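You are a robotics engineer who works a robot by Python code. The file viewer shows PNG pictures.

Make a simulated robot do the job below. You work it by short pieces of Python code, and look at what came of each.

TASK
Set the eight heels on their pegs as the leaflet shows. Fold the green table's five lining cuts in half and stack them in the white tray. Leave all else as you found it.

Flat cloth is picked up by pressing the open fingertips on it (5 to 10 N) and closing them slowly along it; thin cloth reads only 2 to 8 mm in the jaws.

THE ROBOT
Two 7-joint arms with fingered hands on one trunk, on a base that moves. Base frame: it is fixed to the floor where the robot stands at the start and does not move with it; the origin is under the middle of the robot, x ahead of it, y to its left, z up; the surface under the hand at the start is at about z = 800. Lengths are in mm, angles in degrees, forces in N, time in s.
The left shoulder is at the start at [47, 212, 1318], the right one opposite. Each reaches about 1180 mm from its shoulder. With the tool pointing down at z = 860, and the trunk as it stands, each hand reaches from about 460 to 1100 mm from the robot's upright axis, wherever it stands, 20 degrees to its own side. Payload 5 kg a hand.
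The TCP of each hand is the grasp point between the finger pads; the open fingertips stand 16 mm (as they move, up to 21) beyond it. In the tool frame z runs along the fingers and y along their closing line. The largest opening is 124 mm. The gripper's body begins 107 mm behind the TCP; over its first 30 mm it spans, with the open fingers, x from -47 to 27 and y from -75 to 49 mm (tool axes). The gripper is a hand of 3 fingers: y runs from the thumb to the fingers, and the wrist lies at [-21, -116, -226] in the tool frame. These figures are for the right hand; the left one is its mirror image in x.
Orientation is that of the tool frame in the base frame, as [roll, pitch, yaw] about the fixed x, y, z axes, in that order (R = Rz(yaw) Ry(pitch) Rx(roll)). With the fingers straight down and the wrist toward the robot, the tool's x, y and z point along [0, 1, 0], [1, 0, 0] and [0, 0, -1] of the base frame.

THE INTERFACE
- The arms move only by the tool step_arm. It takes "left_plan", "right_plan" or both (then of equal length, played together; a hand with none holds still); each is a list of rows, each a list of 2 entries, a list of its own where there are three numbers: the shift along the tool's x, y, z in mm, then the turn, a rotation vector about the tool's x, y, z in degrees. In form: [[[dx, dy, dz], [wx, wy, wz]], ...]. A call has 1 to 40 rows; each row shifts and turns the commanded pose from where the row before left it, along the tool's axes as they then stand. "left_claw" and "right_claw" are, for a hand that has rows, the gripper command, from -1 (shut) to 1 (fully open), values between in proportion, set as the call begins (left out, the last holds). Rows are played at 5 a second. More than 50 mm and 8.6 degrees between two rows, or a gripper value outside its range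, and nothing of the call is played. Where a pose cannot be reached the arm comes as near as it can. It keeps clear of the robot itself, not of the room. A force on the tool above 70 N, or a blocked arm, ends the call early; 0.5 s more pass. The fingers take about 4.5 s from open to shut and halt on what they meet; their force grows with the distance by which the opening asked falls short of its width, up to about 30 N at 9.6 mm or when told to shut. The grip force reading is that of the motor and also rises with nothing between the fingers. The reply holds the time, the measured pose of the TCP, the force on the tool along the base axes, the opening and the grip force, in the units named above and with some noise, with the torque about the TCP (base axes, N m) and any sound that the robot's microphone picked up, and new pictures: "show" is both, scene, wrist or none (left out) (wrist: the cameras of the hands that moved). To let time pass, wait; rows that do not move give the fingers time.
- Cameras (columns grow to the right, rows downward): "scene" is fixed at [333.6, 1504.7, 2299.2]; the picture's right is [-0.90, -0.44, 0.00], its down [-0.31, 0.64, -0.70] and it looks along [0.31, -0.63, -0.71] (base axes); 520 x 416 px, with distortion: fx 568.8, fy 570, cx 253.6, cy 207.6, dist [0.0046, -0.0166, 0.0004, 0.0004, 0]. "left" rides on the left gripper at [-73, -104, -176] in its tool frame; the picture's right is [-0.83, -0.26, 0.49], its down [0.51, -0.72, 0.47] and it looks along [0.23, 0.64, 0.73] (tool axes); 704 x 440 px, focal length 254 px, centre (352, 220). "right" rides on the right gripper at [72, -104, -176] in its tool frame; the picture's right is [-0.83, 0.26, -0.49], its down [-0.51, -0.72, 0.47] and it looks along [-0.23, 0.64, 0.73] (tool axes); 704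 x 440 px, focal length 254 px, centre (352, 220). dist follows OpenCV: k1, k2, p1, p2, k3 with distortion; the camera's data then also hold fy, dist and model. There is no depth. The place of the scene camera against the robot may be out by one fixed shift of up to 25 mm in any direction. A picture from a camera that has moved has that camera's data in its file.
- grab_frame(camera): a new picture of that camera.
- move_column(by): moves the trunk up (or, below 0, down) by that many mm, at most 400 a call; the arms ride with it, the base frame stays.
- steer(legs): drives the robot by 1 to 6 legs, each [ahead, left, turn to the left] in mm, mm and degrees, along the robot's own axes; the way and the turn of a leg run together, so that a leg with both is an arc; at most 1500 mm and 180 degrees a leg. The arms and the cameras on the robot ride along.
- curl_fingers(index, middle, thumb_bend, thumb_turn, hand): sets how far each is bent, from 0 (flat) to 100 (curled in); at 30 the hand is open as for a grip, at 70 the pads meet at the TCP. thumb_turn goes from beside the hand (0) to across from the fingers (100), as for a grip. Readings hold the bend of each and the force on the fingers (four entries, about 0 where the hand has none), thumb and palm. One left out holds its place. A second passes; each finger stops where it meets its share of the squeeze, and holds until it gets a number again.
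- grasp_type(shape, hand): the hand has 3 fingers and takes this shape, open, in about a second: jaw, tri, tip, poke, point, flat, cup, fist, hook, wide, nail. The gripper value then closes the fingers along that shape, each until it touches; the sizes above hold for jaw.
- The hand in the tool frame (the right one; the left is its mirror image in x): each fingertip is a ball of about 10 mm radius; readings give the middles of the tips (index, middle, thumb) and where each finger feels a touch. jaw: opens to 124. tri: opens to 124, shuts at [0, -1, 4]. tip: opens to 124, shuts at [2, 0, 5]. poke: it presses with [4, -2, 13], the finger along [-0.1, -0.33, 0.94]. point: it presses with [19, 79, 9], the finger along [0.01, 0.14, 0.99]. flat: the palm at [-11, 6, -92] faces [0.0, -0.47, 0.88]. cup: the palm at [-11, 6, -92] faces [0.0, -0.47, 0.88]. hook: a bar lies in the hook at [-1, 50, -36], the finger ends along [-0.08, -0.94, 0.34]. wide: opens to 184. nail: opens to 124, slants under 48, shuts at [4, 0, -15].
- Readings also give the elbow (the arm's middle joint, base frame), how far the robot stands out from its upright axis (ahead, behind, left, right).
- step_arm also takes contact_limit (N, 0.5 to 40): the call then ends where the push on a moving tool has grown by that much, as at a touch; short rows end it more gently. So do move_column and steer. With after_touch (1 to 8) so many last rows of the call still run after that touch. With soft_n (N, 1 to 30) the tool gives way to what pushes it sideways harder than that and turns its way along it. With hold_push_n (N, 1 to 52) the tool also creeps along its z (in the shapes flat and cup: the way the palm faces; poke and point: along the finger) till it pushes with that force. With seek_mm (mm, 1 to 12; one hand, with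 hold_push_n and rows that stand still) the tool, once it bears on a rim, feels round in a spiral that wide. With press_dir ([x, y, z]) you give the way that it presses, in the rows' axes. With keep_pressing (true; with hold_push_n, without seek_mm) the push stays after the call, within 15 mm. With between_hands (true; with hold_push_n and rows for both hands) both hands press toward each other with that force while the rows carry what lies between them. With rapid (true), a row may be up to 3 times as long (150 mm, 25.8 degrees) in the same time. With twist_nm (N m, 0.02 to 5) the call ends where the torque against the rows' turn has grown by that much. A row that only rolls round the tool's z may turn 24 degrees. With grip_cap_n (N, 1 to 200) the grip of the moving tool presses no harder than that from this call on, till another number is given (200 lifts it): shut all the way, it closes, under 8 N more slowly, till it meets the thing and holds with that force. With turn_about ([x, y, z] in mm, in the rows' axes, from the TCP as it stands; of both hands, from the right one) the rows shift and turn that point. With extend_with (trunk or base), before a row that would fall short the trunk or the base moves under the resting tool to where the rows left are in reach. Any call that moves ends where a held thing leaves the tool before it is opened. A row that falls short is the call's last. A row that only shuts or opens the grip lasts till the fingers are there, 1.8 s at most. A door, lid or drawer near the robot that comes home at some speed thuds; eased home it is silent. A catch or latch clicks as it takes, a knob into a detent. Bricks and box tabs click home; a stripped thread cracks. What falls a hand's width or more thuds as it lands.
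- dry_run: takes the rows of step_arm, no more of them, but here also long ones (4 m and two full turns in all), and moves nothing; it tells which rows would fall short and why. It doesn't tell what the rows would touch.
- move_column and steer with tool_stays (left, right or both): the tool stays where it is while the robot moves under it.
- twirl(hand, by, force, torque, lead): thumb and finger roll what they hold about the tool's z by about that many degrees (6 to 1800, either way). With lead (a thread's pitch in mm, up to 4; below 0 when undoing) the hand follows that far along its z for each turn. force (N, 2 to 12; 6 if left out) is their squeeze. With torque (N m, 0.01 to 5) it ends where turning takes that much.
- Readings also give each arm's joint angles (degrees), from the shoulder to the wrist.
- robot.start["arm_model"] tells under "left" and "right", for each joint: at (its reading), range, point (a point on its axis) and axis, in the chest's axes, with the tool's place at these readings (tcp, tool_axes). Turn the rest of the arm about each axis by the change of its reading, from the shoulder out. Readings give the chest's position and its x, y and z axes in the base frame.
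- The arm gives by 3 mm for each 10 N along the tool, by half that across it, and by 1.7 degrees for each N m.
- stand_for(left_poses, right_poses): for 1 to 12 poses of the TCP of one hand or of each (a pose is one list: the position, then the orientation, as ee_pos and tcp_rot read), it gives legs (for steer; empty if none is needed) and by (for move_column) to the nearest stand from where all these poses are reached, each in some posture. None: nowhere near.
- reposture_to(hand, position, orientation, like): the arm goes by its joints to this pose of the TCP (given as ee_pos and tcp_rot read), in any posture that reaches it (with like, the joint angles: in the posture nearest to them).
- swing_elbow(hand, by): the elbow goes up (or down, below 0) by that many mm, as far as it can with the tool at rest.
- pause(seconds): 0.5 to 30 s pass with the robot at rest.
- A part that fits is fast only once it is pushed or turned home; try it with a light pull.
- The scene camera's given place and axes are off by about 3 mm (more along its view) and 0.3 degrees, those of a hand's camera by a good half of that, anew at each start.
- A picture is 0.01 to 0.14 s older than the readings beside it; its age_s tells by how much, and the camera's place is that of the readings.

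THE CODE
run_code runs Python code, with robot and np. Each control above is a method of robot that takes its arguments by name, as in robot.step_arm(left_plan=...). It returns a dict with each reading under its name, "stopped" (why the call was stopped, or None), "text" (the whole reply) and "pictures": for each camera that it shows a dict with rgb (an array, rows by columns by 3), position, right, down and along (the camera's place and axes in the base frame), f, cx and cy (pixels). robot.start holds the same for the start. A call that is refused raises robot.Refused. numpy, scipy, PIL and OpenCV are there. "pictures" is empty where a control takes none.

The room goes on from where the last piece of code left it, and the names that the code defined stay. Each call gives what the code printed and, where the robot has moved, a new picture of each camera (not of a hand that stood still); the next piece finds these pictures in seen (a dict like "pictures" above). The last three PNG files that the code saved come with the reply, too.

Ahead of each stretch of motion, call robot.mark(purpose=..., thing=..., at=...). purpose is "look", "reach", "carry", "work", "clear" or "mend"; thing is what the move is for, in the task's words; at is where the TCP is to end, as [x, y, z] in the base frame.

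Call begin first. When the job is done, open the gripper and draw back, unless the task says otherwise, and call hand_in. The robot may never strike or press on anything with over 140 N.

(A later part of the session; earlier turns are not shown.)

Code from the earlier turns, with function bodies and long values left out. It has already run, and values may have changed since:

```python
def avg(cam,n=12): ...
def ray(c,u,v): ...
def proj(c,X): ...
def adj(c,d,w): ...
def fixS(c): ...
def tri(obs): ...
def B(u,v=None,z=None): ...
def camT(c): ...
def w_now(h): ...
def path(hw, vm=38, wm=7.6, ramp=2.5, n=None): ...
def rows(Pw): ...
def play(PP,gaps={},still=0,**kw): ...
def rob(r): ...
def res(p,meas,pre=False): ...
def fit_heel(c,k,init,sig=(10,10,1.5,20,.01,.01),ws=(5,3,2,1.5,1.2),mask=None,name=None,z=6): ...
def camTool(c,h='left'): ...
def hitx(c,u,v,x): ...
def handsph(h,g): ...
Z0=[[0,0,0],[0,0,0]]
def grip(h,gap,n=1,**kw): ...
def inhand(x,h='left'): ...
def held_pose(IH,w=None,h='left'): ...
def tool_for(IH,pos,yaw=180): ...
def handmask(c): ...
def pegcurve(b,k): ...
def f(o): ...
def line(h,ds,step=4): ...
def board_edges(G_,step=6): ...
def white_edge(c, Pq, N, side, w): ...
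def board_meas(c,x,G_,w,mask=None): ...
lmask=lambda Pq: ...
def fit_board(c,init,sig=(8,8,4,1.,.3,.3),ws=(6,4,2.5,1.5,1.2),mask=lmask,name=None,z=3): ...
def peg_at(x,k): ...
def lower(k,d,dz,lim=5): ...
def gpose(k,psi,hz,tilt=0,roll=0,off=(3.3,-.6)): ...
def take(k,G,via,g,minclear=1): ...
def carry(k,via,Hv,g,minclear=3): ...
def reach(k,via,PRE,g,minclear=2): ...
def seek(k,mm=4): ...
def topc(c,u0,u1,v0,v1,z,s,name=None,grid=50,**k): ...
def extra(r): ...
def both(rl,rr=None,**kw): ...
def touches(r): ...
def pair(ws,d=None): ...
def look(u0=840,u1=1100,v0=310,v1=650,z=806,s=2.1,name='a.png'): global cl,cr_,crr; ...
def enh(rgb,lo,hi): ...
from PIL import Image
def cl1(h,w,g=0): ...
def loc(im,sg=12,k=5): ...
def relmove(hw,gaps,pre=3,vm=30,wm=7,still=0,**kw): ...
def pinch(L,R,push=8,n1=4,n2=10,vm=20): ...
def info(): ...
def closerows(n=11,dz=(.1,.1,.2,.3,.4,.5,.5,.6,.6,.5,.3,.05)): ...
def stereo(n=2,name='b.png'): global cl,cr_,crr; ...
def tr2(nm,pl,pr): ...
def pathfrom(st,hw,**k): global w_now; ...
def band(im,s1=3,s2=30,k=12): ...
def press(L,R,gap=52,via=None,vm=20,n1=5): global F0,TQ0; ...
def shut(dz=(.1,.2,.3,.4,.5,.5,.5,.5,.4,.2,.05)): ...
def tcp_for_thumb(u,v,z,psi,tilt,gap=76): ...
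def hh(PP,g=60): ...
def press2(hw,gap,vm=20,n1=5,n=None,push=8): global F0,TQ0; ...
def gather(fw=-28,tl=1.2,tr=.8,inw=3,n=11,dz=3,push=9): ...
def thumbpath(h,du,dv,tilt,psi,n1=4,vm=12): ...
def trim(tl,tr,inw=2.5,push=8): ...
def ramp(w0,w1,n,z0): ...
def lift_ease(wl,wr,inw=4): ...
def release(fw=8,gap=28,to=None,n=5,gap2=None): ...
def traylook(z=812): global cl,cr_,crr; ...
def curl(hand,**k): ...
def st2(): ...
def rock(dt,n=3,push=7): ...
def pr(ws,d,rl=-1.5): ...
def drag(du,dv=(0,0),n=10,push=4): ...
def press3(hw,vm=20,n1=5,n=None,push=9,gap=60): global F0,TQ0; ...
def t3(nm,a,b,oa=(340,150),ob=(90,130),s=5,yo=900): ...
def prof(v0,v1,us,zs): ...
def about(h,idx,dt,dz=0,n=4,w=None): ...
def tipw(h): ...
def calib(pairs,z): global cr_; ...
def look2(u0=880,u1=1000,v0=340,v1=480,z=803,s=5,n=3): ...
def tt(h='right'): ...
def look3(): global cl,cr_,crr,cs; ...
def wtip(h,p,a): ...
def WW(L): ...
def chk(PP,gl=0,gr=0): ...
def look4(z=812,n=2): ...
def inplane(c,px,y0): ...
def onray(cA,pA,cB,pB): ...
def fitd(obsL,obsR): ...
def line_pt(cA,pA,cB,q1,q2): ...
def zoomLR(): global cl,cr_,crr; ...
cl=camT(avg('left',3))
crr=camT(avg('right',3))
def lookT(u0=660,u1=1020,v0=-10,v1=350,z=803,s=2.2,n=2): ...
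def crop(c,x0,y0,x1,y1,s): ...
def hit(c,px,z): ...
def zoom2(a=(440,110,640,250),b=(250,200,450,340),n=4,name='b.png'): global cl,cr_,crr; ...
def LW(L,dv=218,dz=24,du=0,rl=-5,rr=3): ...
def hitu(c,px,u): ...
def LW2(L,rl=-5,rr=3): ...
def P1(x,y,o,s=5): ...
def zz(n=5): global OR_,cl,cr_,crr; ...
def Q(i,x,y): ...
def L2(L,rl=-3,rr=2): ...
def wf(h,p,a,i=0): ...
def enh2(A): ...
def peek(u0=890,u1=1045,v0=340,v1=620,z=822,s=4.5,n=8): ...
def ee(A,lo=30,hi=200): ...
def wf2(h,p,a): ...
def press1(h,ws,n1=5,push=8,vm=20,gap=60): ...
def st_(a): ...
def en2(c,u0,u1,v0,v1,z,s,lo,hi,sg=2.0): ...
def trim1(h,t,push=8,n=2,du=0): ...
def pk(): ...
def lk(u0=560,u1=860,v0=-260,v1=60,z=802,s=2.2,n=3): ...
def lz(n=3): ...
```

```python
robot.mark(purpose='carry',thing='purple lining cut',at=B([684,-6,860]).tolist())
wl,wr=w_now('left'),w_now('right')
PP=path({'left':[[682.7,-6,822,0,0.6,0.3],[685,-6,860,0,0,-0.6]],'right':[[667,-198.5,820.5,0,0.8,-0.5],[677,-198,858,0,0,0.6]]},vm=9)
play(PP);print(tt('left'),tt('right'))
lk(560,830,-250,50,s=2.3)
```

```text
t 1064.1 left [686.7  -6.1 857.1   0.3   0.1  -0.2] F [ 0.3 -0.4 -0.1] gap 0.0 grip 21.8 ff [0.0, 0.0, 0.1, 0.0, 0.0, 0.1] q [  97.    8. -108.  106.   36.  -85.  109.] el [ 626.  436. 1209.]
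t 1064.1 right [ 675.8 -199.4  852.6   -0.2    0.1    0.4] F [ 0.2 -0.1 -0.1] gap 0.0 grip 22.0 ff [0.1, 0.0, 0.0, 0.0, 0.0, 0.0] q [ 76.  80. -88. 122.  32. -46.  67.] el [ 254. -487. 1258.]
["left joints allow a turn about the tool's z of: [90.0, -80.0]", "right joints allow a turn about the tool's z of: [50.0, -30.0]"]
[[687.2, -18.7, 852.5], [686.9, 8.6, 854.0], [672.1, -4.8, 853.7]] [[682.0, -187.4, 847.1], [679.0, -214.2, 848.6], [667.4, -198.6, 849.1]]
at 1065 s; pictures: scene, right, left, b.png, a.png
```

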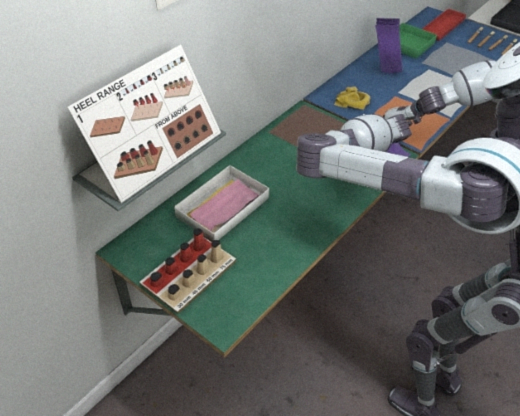

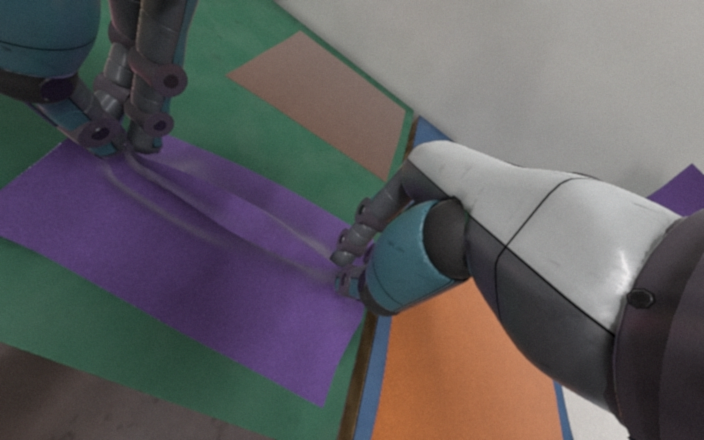

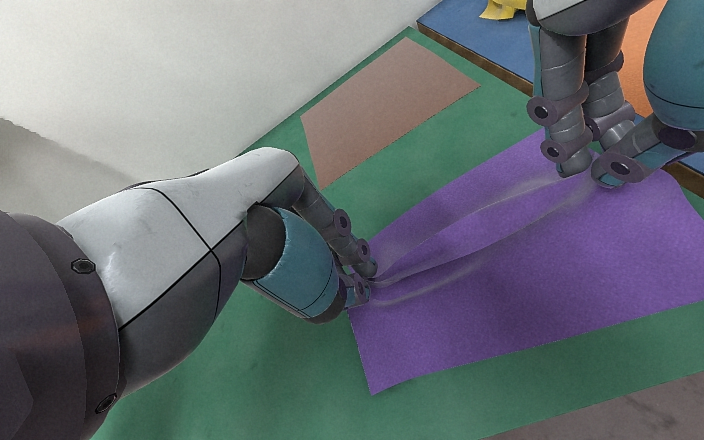

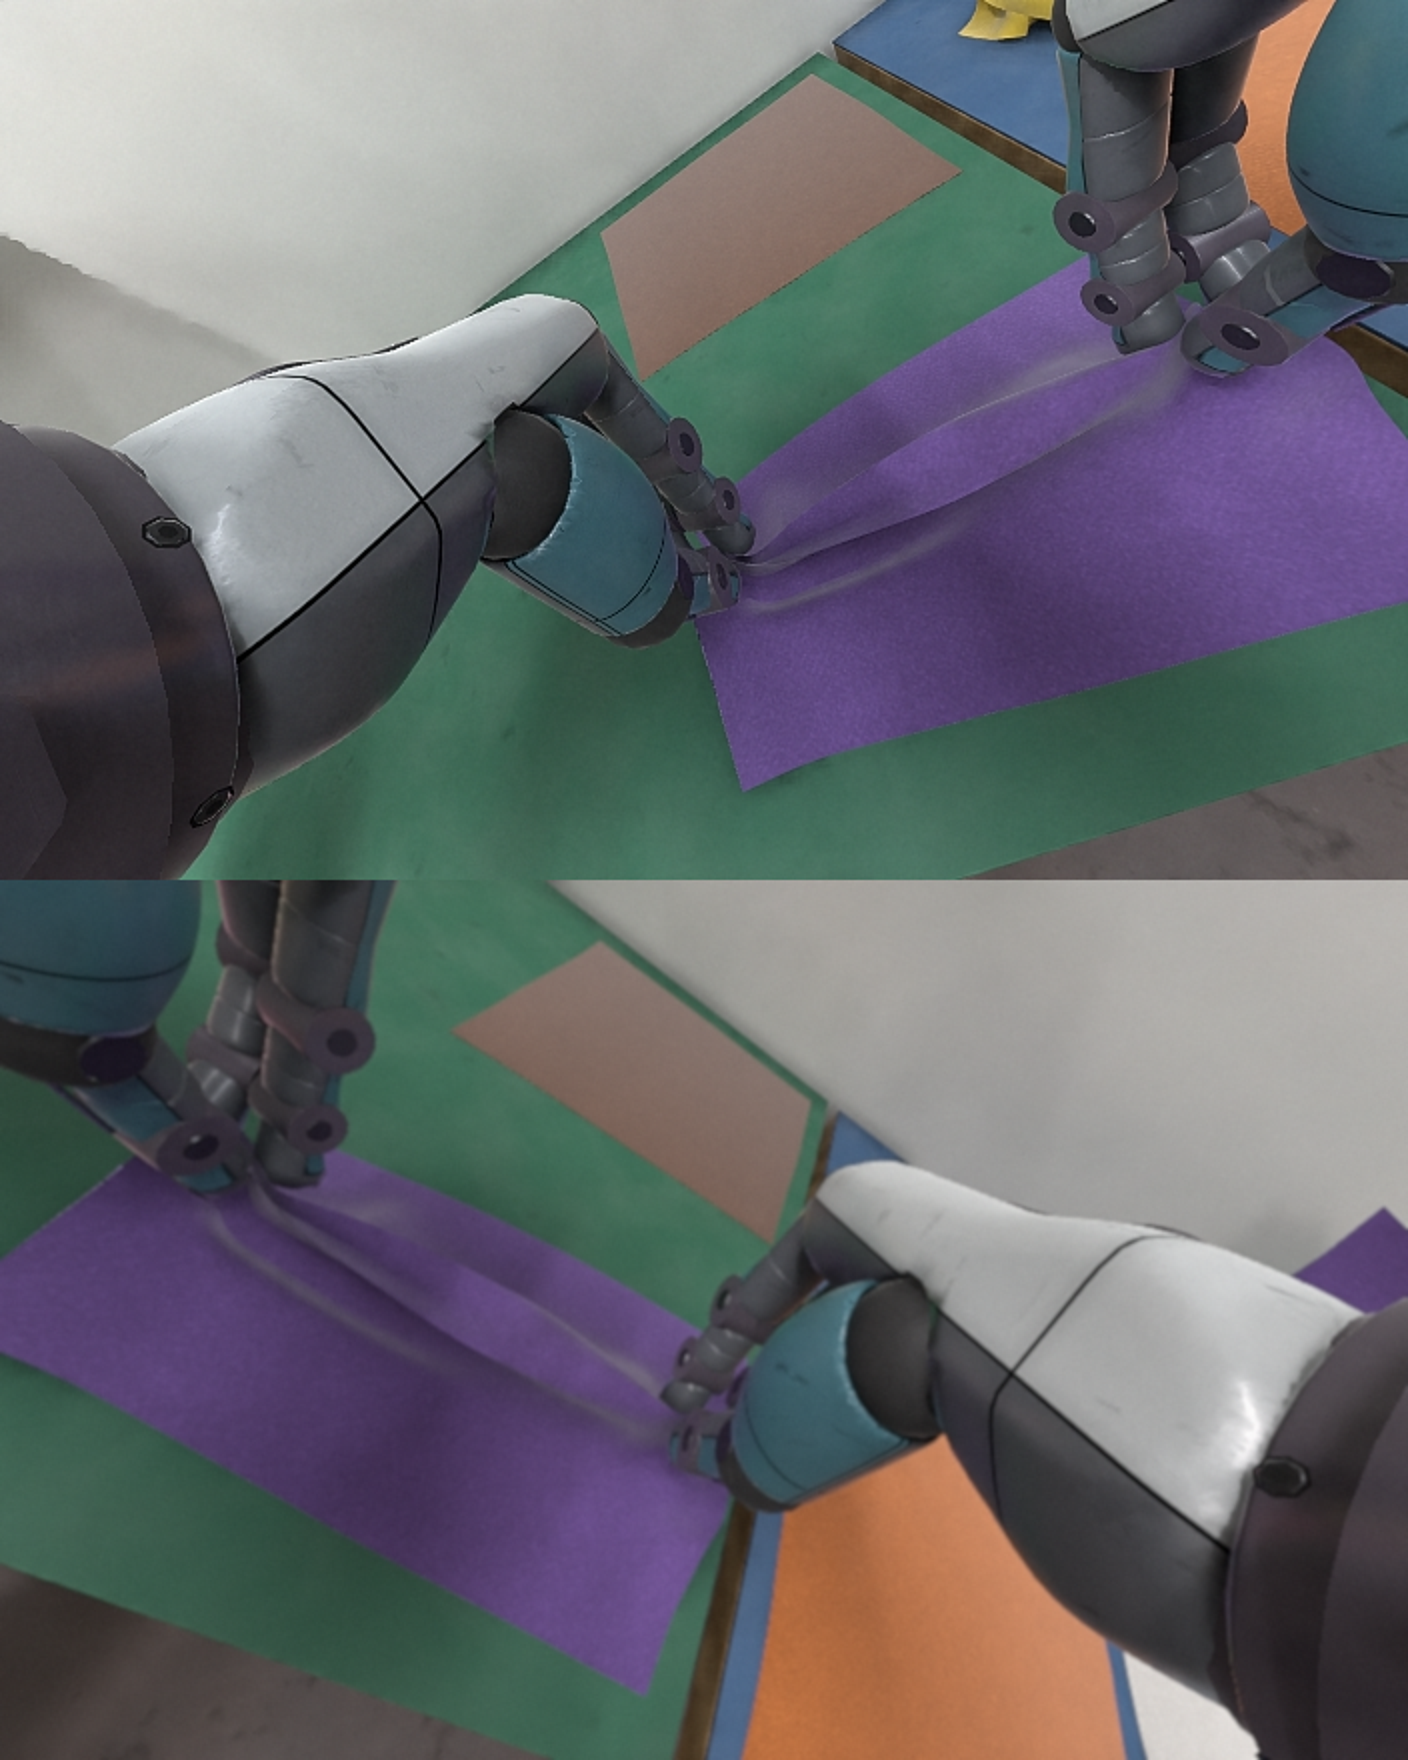

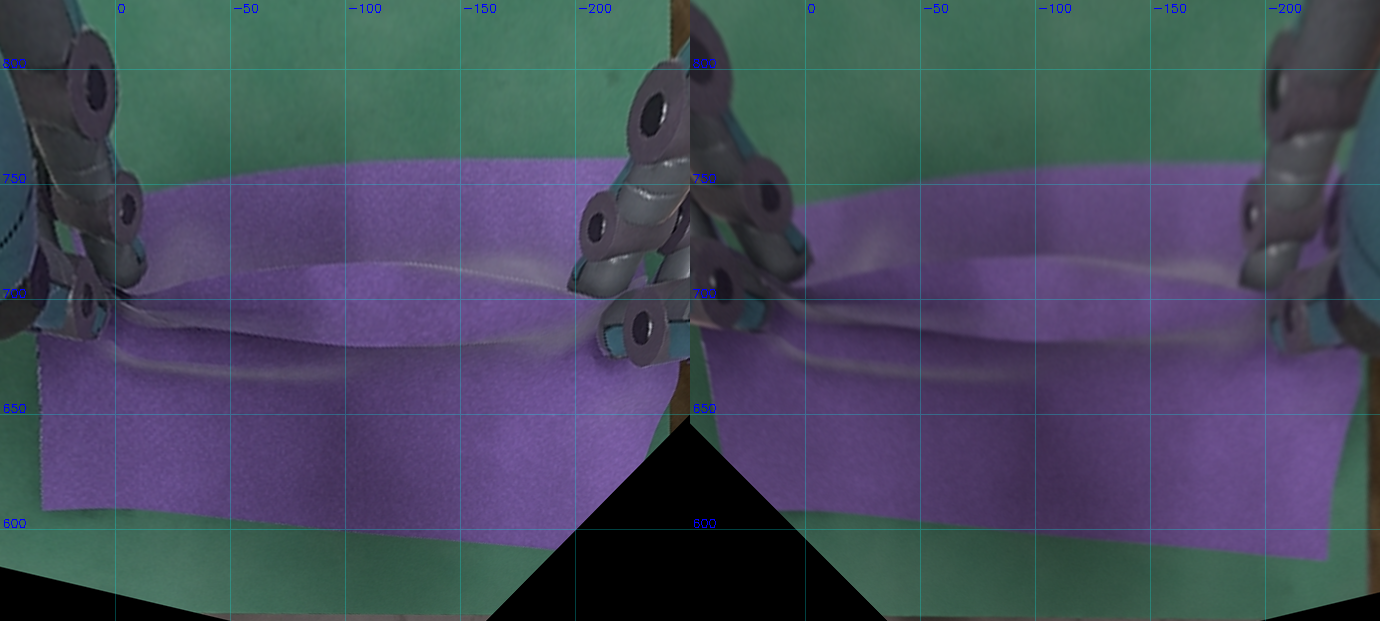

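```python
robot.mark(purpose='carry',thing='purple lining cut',at=B([690,-2,958]).tolist())
D_RL=np.array([-3.3,-192,-2.5])
PP=path(pr([[687,-5,900,0,0],[690,-2,958,0,0]],D_RL,-0.6),vm=16);print(chk(PP))
play(PP);print(tt('left'),tt('right'))
stereo(3,'b.png')
```

```text
every row is in reach
left fingertips at the last pose, as now bent (base frame): [[664.0, -186.0, 954.0], [671.0, -160.0, 955.0], [653.0, -169.0, 954.0]]
right fingertips at the last pose, as now bent (base frame): [[627.0, -349.0, 951.0], [617.0, -374.0, 952.0], [610.0, -356.0, 953.0]]
left 10 rows; ik err 0.0; q [ 103.   11. -102.  111.   44.  -89.  106.] 
right 10 rows; ik err 0.0; q [ 84.  83. -83. 127.  46. -53.  58.] 
hh (np.float64(26.2), 0) min 258.7
(True, np.float64(258.74748844261), np.float64(26.2))
t 1068.7 left [688.9  -2.2 958.2  -0.3  -0.2  -0.6] F [ 0.2 -0.5  0. ] gap 0.0 grip 22.2 ff [0.0, 0.0, 0.0, 0.0, 0.0, 0.0] q [ 103.   11. -102.  111.   44.  -88.  106.] el [ 634.  453. 1269.]
t 1068.7 right [ 687.3 -194.3  955.1   -0.2   -0.3    0.9] F [-0.1  0.3  0.1] gap 0.0 grip 21.5 ff [0.0, 0.0, 0.0, 0.0, 0.1, 0.0] q [ 83.  83. -83. 126.  46. -53.  58.] el [ 240. -493. 1286.]
["left joints allow a turn about the tool's z of: [80.0, -80.0]", "right joints allow a turn about the tool's z of: [120.0, -220.0]"]
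[[689.2, -14.9, 953.7], [689.3, 12.4, 955.0], [674.3, -0.8, 954.8]] [[693.4, -182.2, 949.7], [690.4, -209.0, 951.0], [678.9, -193.5, 951.7]]
at 1070 s; pictures: scene, right, left, b.png
```

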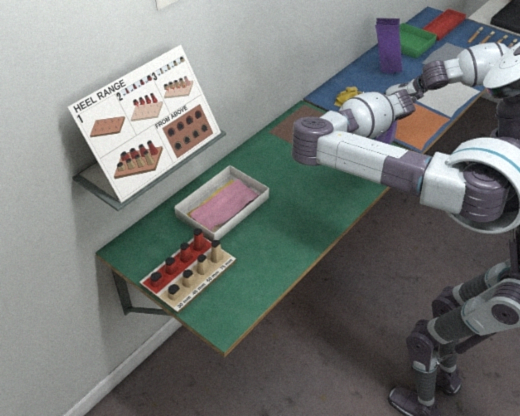

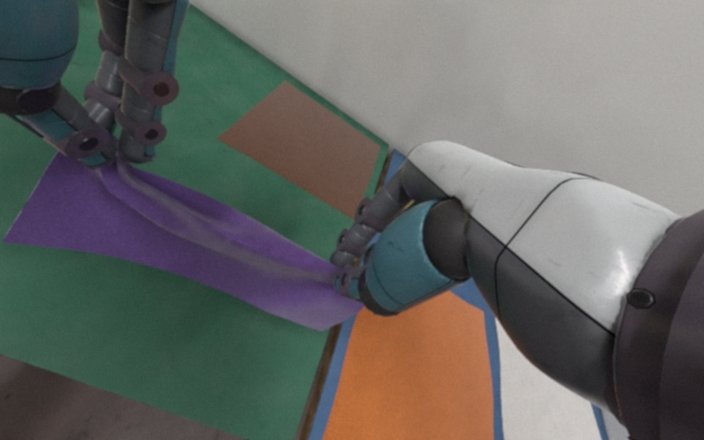

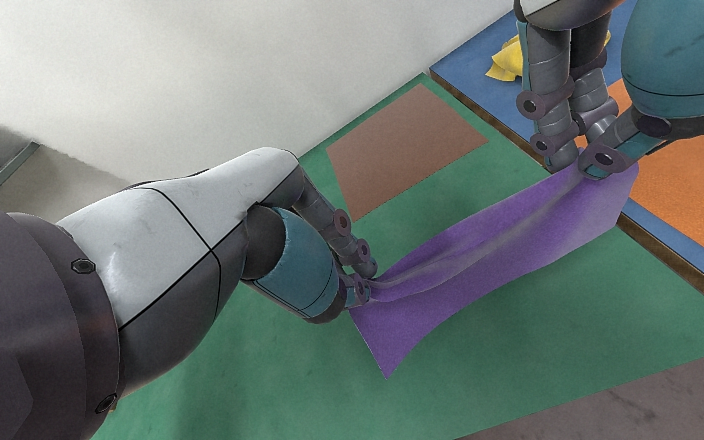

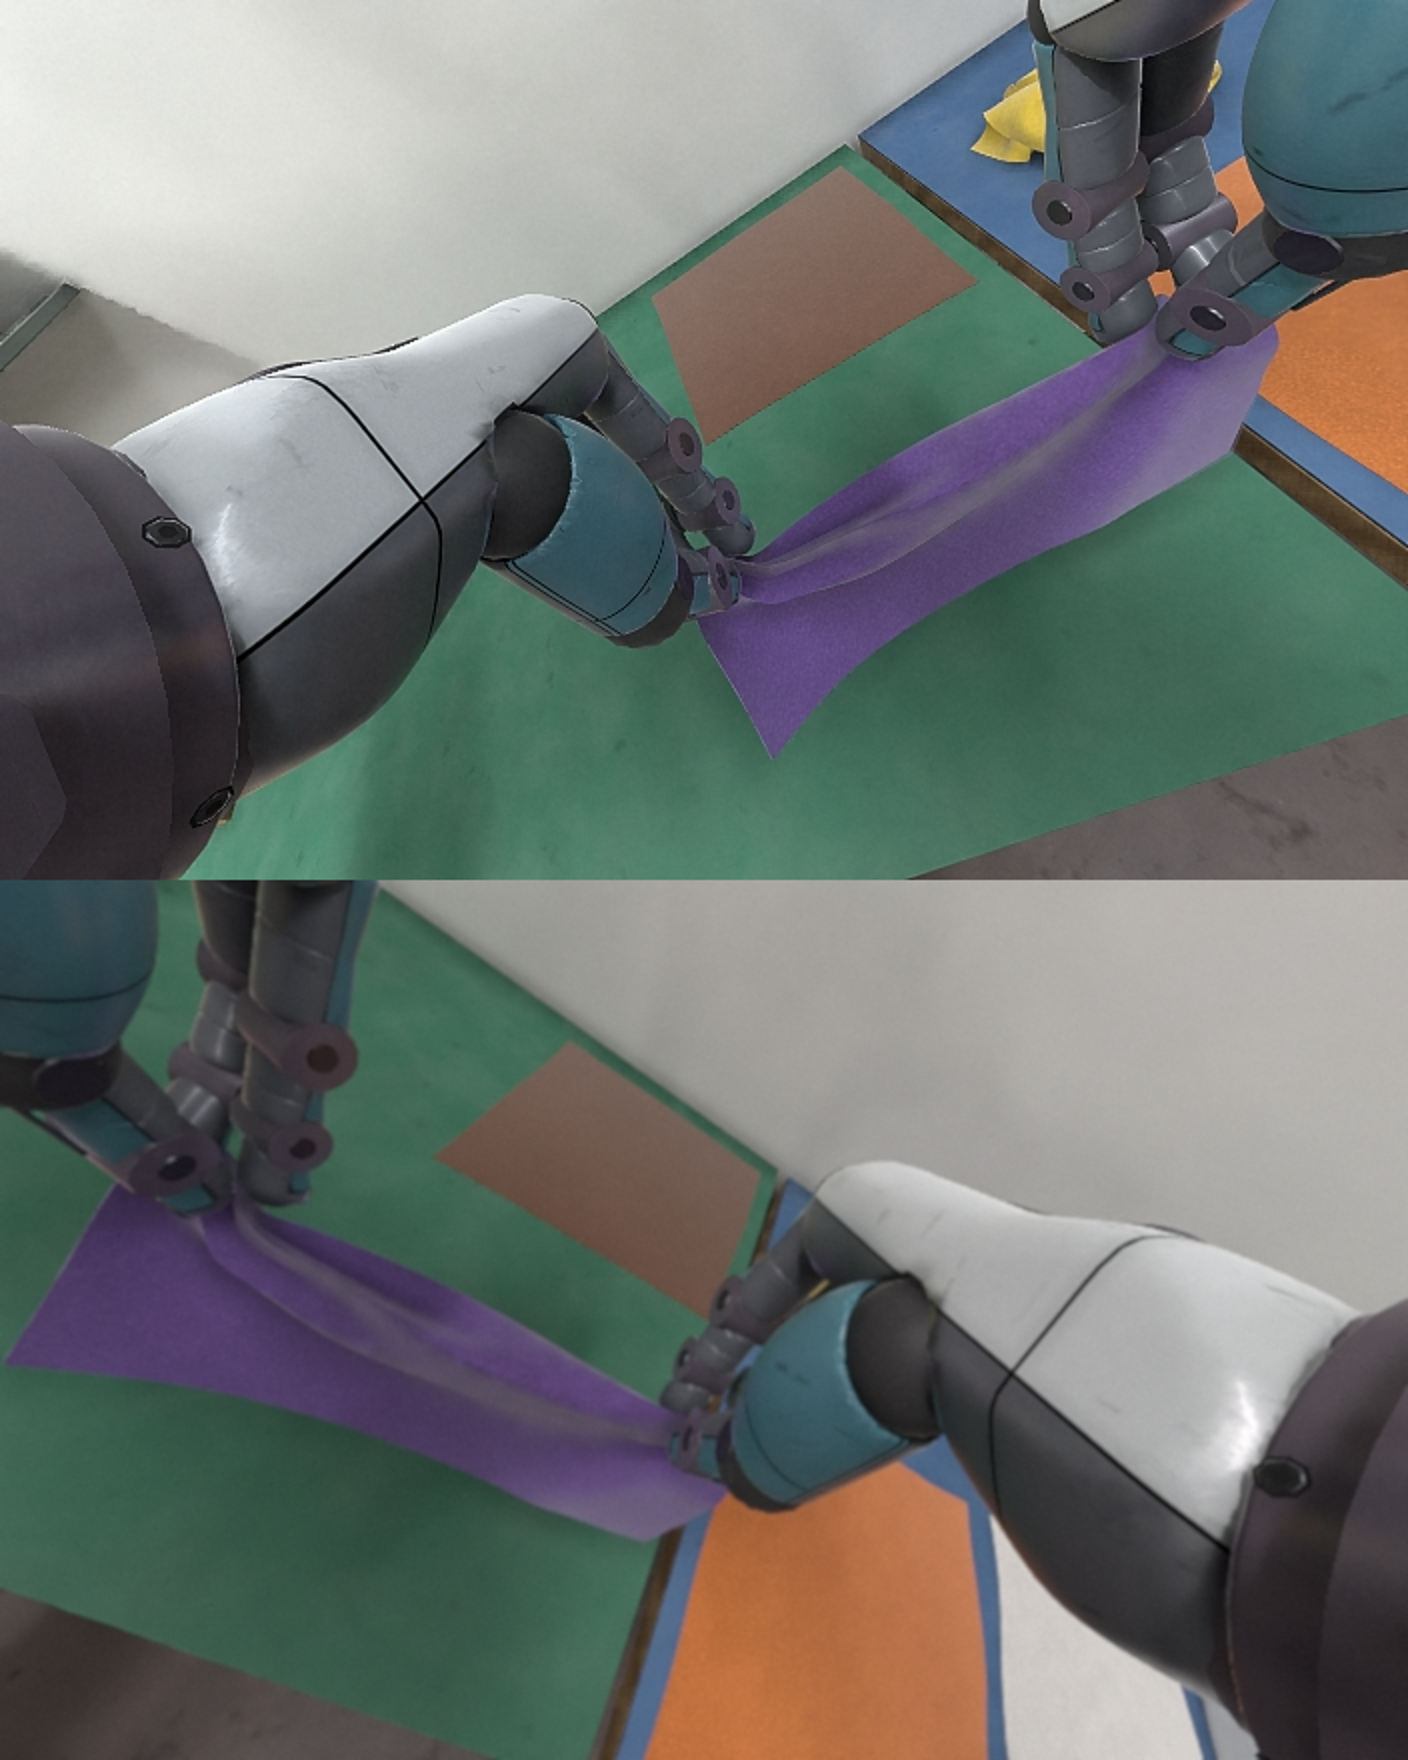

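```python
def camoff():
    # offset of right cam so that the other hand's tips agree
    return None
c2=adj(crr,np.array([0,4.,2.]),np.zeros(3))
for nm,a,b in(('NL',(387,379),(2.5,241)),('NR',(616,226),(322,331)),('brownNL',(354.5,222),(217.5,138)),('brownFL',(326,148.5),(285.5,81)),('brownFR',(420,83),(380.5,147))):
    X,e=tri([(cl,a),(c2,b)]);print(nm,X.round(1),e)
print('brown by left', [hit(cl,p,802)[:2].round(1).tolist() for p in((354.5,222),(326,148.5),(420,83),(488.5,141))])
ws=[[720,200,985],[770,420,998],[845,560,1002],[893,576,998],[905,576,968]]
PP=path(pr(ws,D_RL,-0.6),vm=28);print(chk(PP))
```

```text
NL [615.6  11.2 921. ] [0.31, 0.48]
NR [ 665.6 -217.   849.5] [0.42, 0.35]
brownNL [848.6  18.6 828.1] [0.89, 1.02]
brownFL [1121.7   30.3  795.8] [0.4, 0.44]
brownFR [1147.4 -231.7  779.1] [0.39, 0.36]
brown by left [[868.9, 26.1], [1110.3, 28.3], [1110.0, -221.1], [869.8, -222.4]]
every row is in reach
left fingertips at the last pose, as now bent (base frame): [[1015.0, 322.0, 963.0], [1022.0, 348.0, 963.0], [1004.0, 339.0, 963.0]]
right fingertips at the last pose, as now bent (base frame): [[976.0, 160.0, 960.0], [966.0, 134.0, 961.0], [959.0, 153.0, 962.0]]
left 27 rows; ik err 0.0; q [ 110.   62. -108.   96.   62.  -45.   49.] hand-shelf 27@25;
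right 27 rows; ik err 0.0; q [ 92.   7. -84.  81.  38. -80.  75.] 
hh (np.float64(27.2), 8) min 27.2
(True, np.float64(27.190739966792478), np.float64(27.2))
at 1074 s; pictures: scene
```

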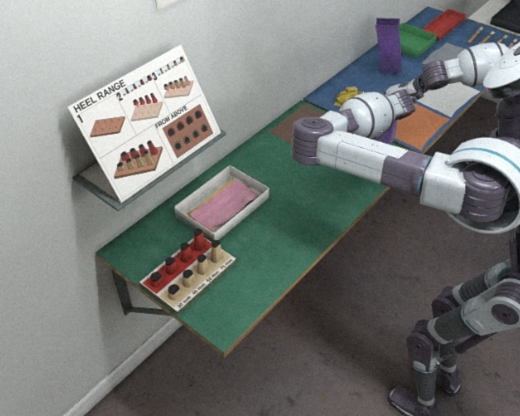

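```python
D_RL=np.array([-1.0,-185,-1.5])
ws=[[720,200,985],[770,420,998],[845,560,1002],[893,576,996],[906,576,958]]
hw=pr(ws,D_RL,-0.6);hw['right'][0][1]-=4;hw['right'][1][1]-=2
PP=path(hw,vm=28);ok=chk(PP);print(ok)
if ok[0] and ok[1]>15:
    robot.mark(purpose='carry',thing='purple lining cut',at=B([1004,576,845]).tolist())
    play(PP);print(tt('left'),tt('right'))
    look3()
```

```text
every row is in reach
left fingertips at the last pose, as now bent (base frame): [[1016.0, 322.0, 953.0], [1022.0, 348.0, 953.0], [1005.0, 339.0, 952.0]]
right fingertips at the last pose, as now bent (base frame): [[981.0, 166.0, 951.0], [971.0, 140.0, 951.0], [964.0, 158.0, 953.0]]
left 28 rows; ik err 0.0; q [ 110.   61. -108.   95.   61.  -44.   50.] hand-shelf 33@26;
right 28 rows; ik err 0.0; q [ 92.   6. -84.  79.  38. -79.  75.] 
hh (np.float64(20.3), 23) min 32.7
(True, np.float64(32.655267191772566), np.float64(20.3))
t 1083.8 left [904.3 576.7 956.3   0.2   0.1  -0.7] F [ 0.2 -0.4 -0.3] gap 0.0 grip 22.1 ff [0.1, 0.1, 0.0, 0.0, 0.0, 0.0] q [ 110.   62. -109.   95.   61.  -44.   50.] el [ 419.  806. 1314.]
t 1083.8 right [902.6 392.8 955.4   0.4   0.2   0.7] F [-0.2  0.   0.2] gap 0.0 grip 21.9 ff [0.0, 0.0, 0.0, 0.2, 0.0, 0.1] q [ 92.   6. -84.  80.  38. -79.  75.] el [ 619.  -42. 1186.]
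["left joints allow a turn about the tool's z of: [180.0, -150.0]", "right joints allow a turn about the tool's z of: [90.0, -130.0]"]
[[907.1, 571.3, 951.2], [904.5, 591.4, 953.1], [889.4, 579.9, 953.4]] [[908.6, 404.9, 950.0], [905.9, 378.1, 951.3], [894.2, 393.5, 951.9]]
at 1085 s; pictures: scene, right, left, b.png, a.png
```

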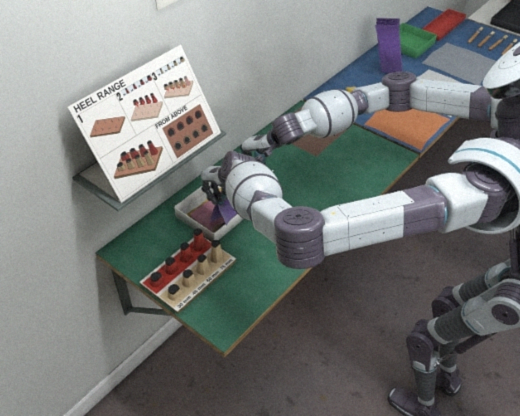

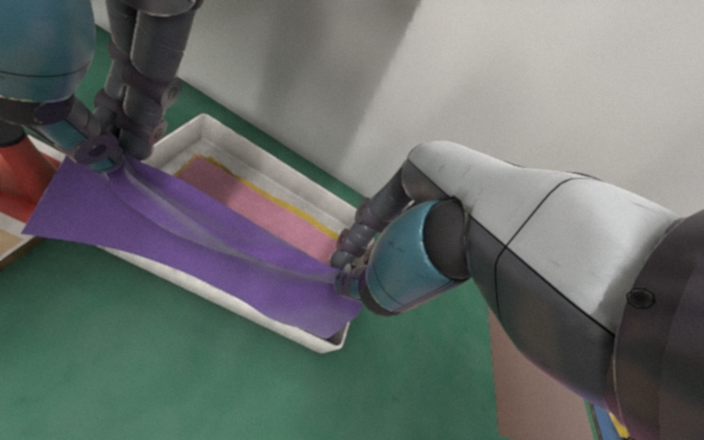

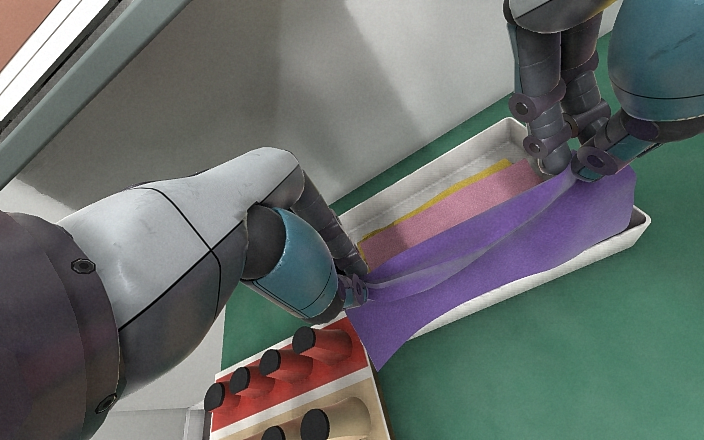

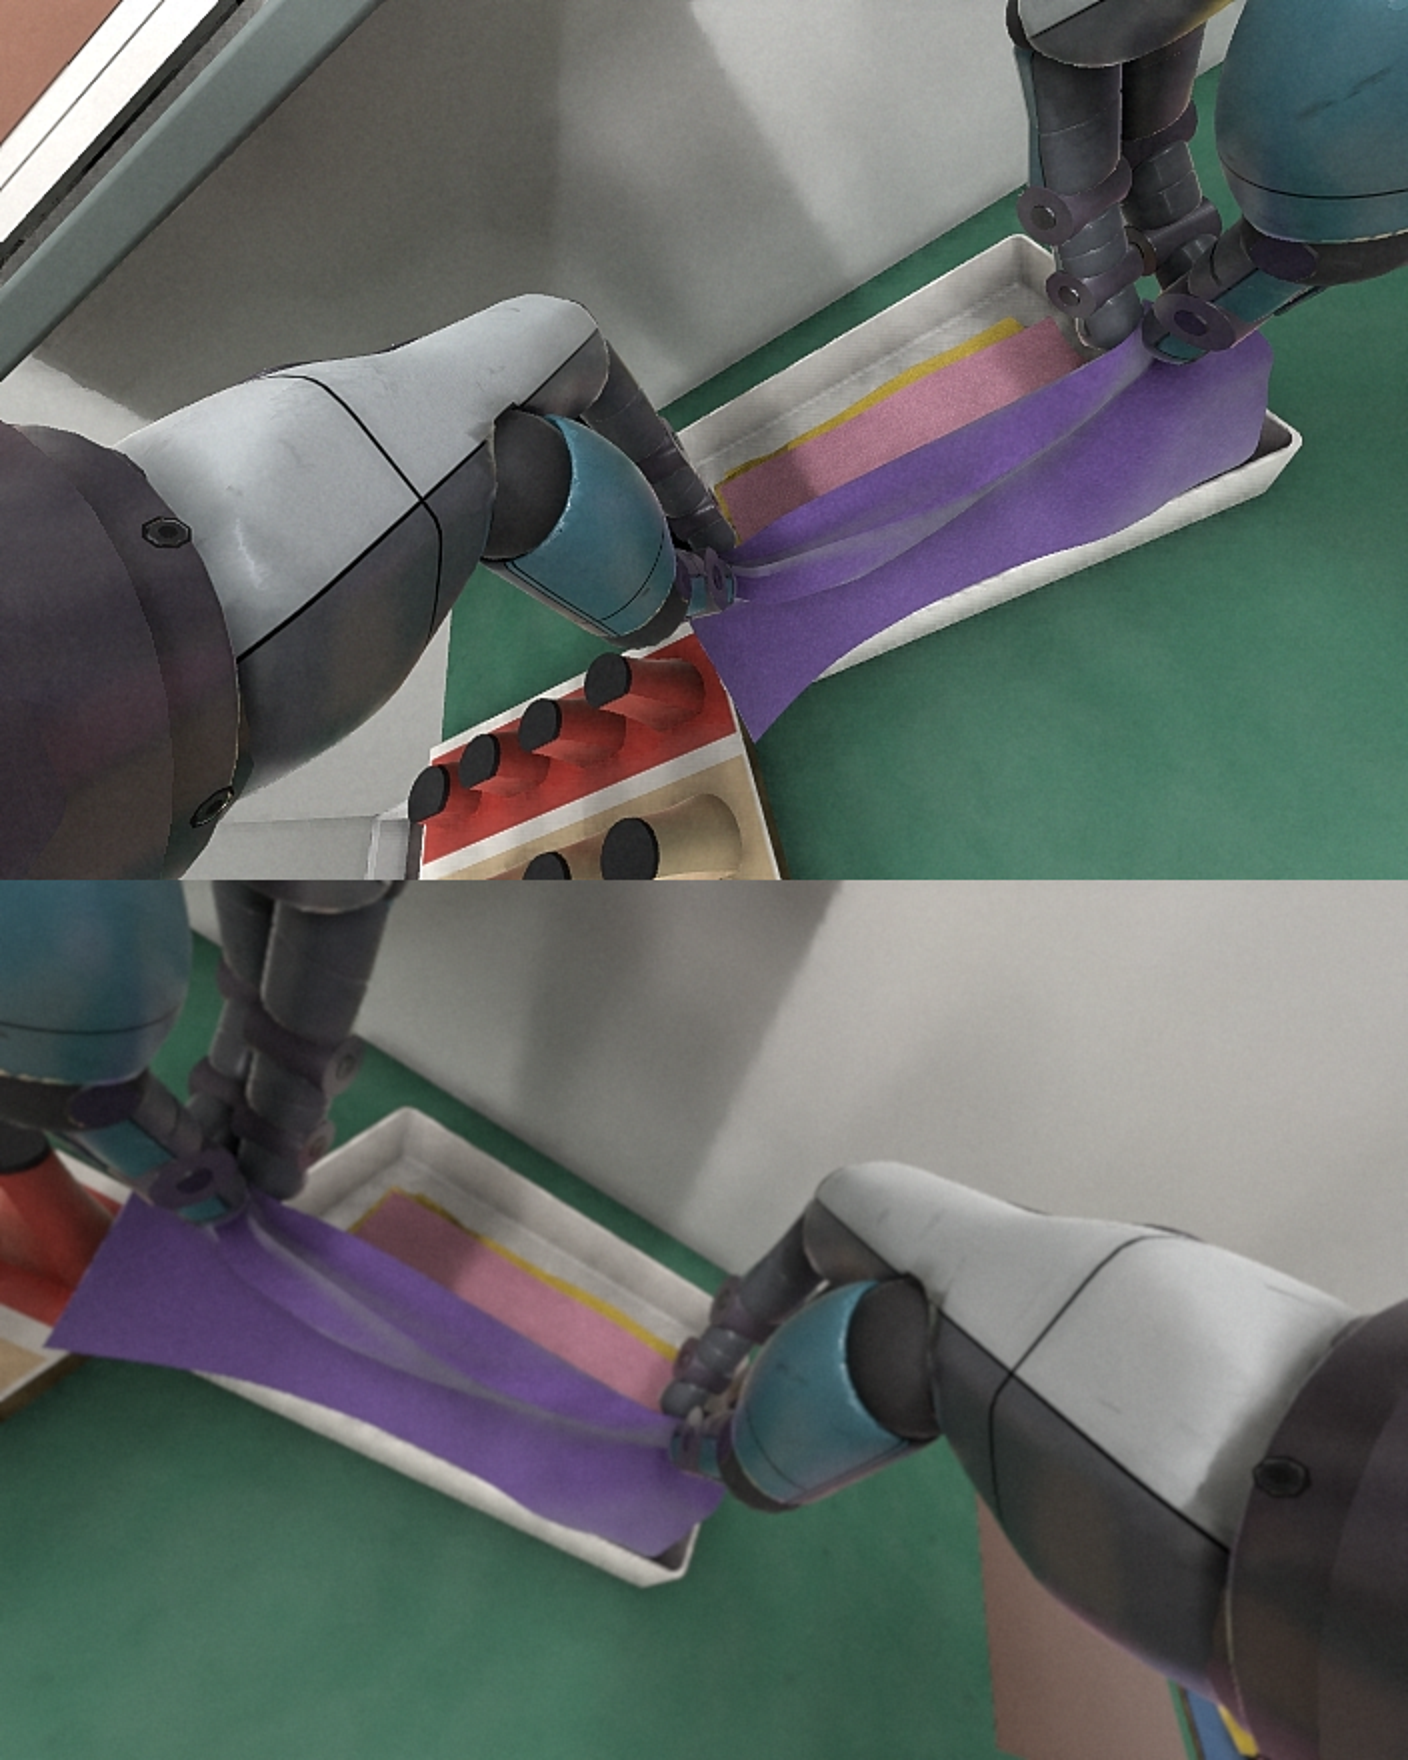

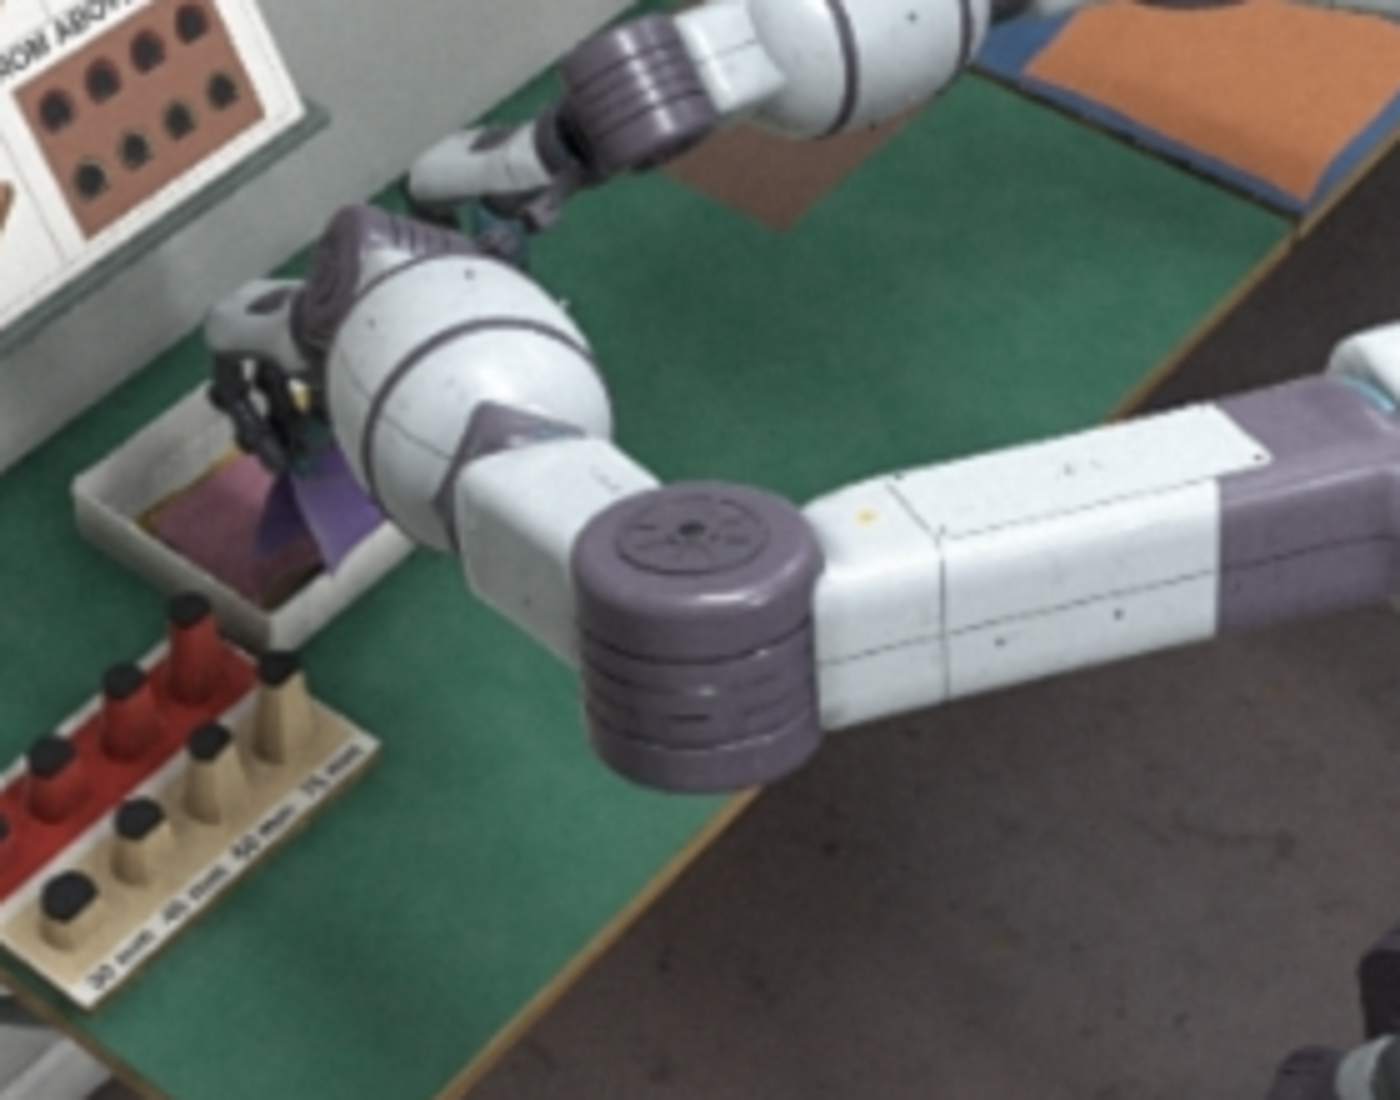

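```python
def hitv(c,px,v):
    d=ray(c,*px);p=np.array(c['position']);return (p+d*(v-p[1])/d[1]).round(1)
cs=camT(fixS(avg('scene',10)))
Image.fromarray(crop(cs,190,180,250,240,16)).save('a.png')
for v in (580,595,610): print(v,'far',hitv(cs,(210,221.6),v),'near',hitv(cs,(226.4,224.6),v),'pinch',hitv(cs,(218,204),v))
X,e=tri([(cl,(378,371)),(crr,(23,233))]);print('NL',X.round(1),e, 'in scene',proj(cs,X).round(1))
X,e=tri([(cl,(626,228)),(crr,(325,339))]);print('NR',X.round(1),e)
print([proj(cs,p).round(1) for p in tt('left')])
```

```text
580 far [944.  580.  814.2] near [864.  580.  854.5] pinch [898.6 580.  932.3]
595 far [928.3 595.  837.4] near [849.5 595.  877.1] pinch [883.6 595.  953.6]
610 far [912.5 610.  860.6] near [835.  610.  899.6] pinch [868.5 610.  974.9]
NL [841.1 603.4 897.5] [0.26, 0.33] in scene [226.4 223. ]
NR [874.2 362.4 856.5] [1.08, 0.81]
[array([217.7, 197.4]), array([214.1, 200.6]), array([219.8, 200.8])]
at 1091 s; pictures: a.png
```

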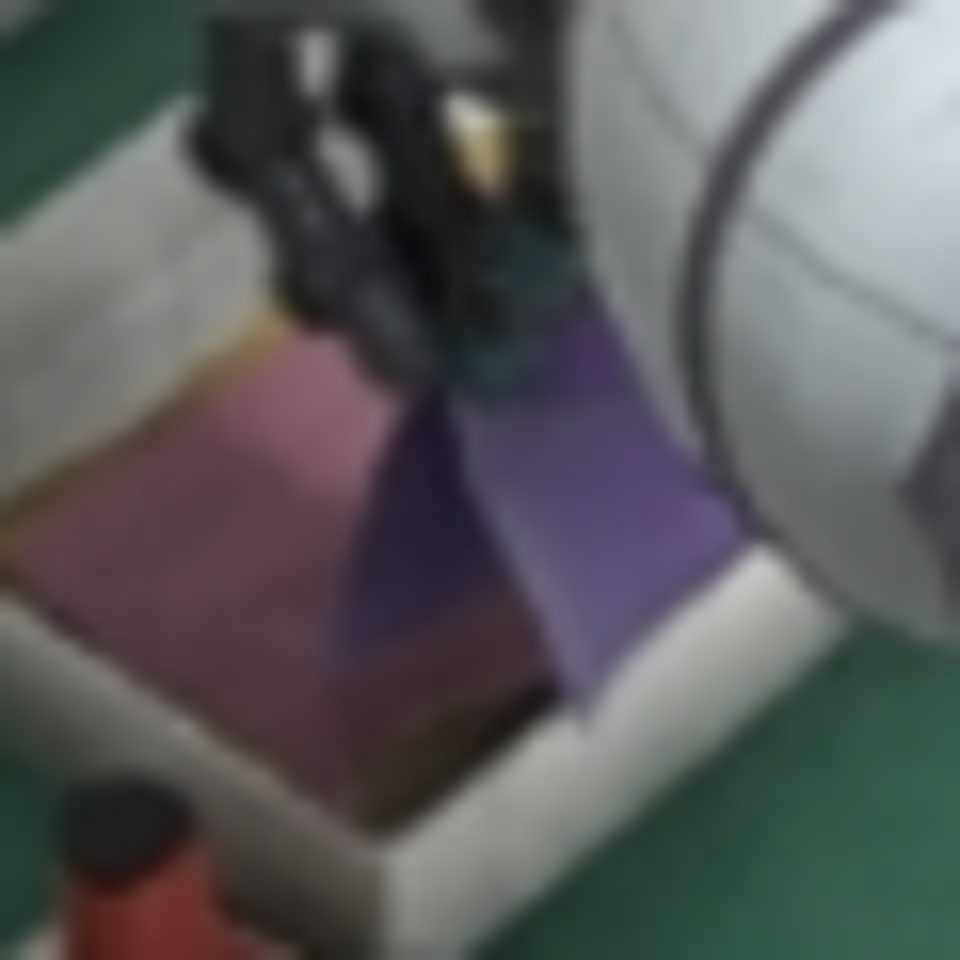

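```python
L=[[903,575,935,0,1],[908,575,916,0,3],[931,575,899,0,5],[966,575,876,0,7],[1003,575,846,0,8]]
hw=pr(L,D_RL,-0.6)
for i,(du,dz) in enumerate([(0,2),(2,5),(5,6),(8,4),(10,0)]): hw['right'][i][0]+=du;hw['right'][i][2]+=dz
PP=path(hw,vm=13);ok=chk(PP);print(ok)
if ok[0] and ok[1]>5:
    play(PP);print(tt('left'),tt('right'))
    def pk2(z=820,n=3):
        stereo(n,'b.png')
        Image.fromarray(np.vstack([topc(cl,880,1070,330,630,z,3.6),topc(crr,880,1070,330,630,z,3.6)])).save('a.png')
    pk2()
```

```text
every row is in reach
left fingertips at the last pose, as now bent (base frame): [[1117.0, 302.0, 842.0], [1118.0, 322.0, 843.0], [1101.0, 315.0, 841.0]]
right fingertips at the last pose, as now bent (base frame): [[1087.0, 134.0, 840.0], [1077.0, 109.0, 840.0], [1069.0, 128.0, 840.0]]
left 16 rows; ik err 0.0; q [  99.   50. -108.   76.   48.  -28.   58.] hand-tray 24@16; hand-table 29@16;
right 16 rows; ik err 0.0; q [ 87.  -1. -89.  55.  28. -59.  74.] hand-tray 22@16; hand-table 27@16;
hh (np.float64(20.1), 0) min 22.4
(True, np.float64(22.351103286107502), np.float64(20.1))
t 1098.8 left [1002.4  575.4  846.    -0.1    8.2   -0.8] F [ 0.1 -0.4  0.2] gap 0.0 grip 21.9 ff [0.0, 0.0, 0.0, 0.0, 0.0, 0.0] q [  99.   50. -108.   76.   48.  -27.   59.] el [ 488.  746. 1252.]
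t 1098.8 right [1011.4  388.8  844.4   -0.     7.9    0.2] F [-0.6  0.3  0.2] gap 0.0 grip 21.9 ff [0.1, 0.1, 0.0, 0.0, 0.0, 0.0] q [ 87.  -1. -88.  55.  28. -59.  73.] el [ 602.   22. 1145.]
["left joints allow a turn about the tool's z of: [10.0, -140.0]", "right joints allow a turn about the tool's z of: [50.0, -50.0]"]
[[1005.9, 569.9, 841.3], [1003.2, 590.0, 842.9], [988.1, 578.6, 841.1]] [[1018.2, 400.9, 839.7], [1016.2, 374.0, 840.6], [1003.5, 388.7, 840.5]]
at 1100 s; pictures: scene, right, left, b.png, a.png
```

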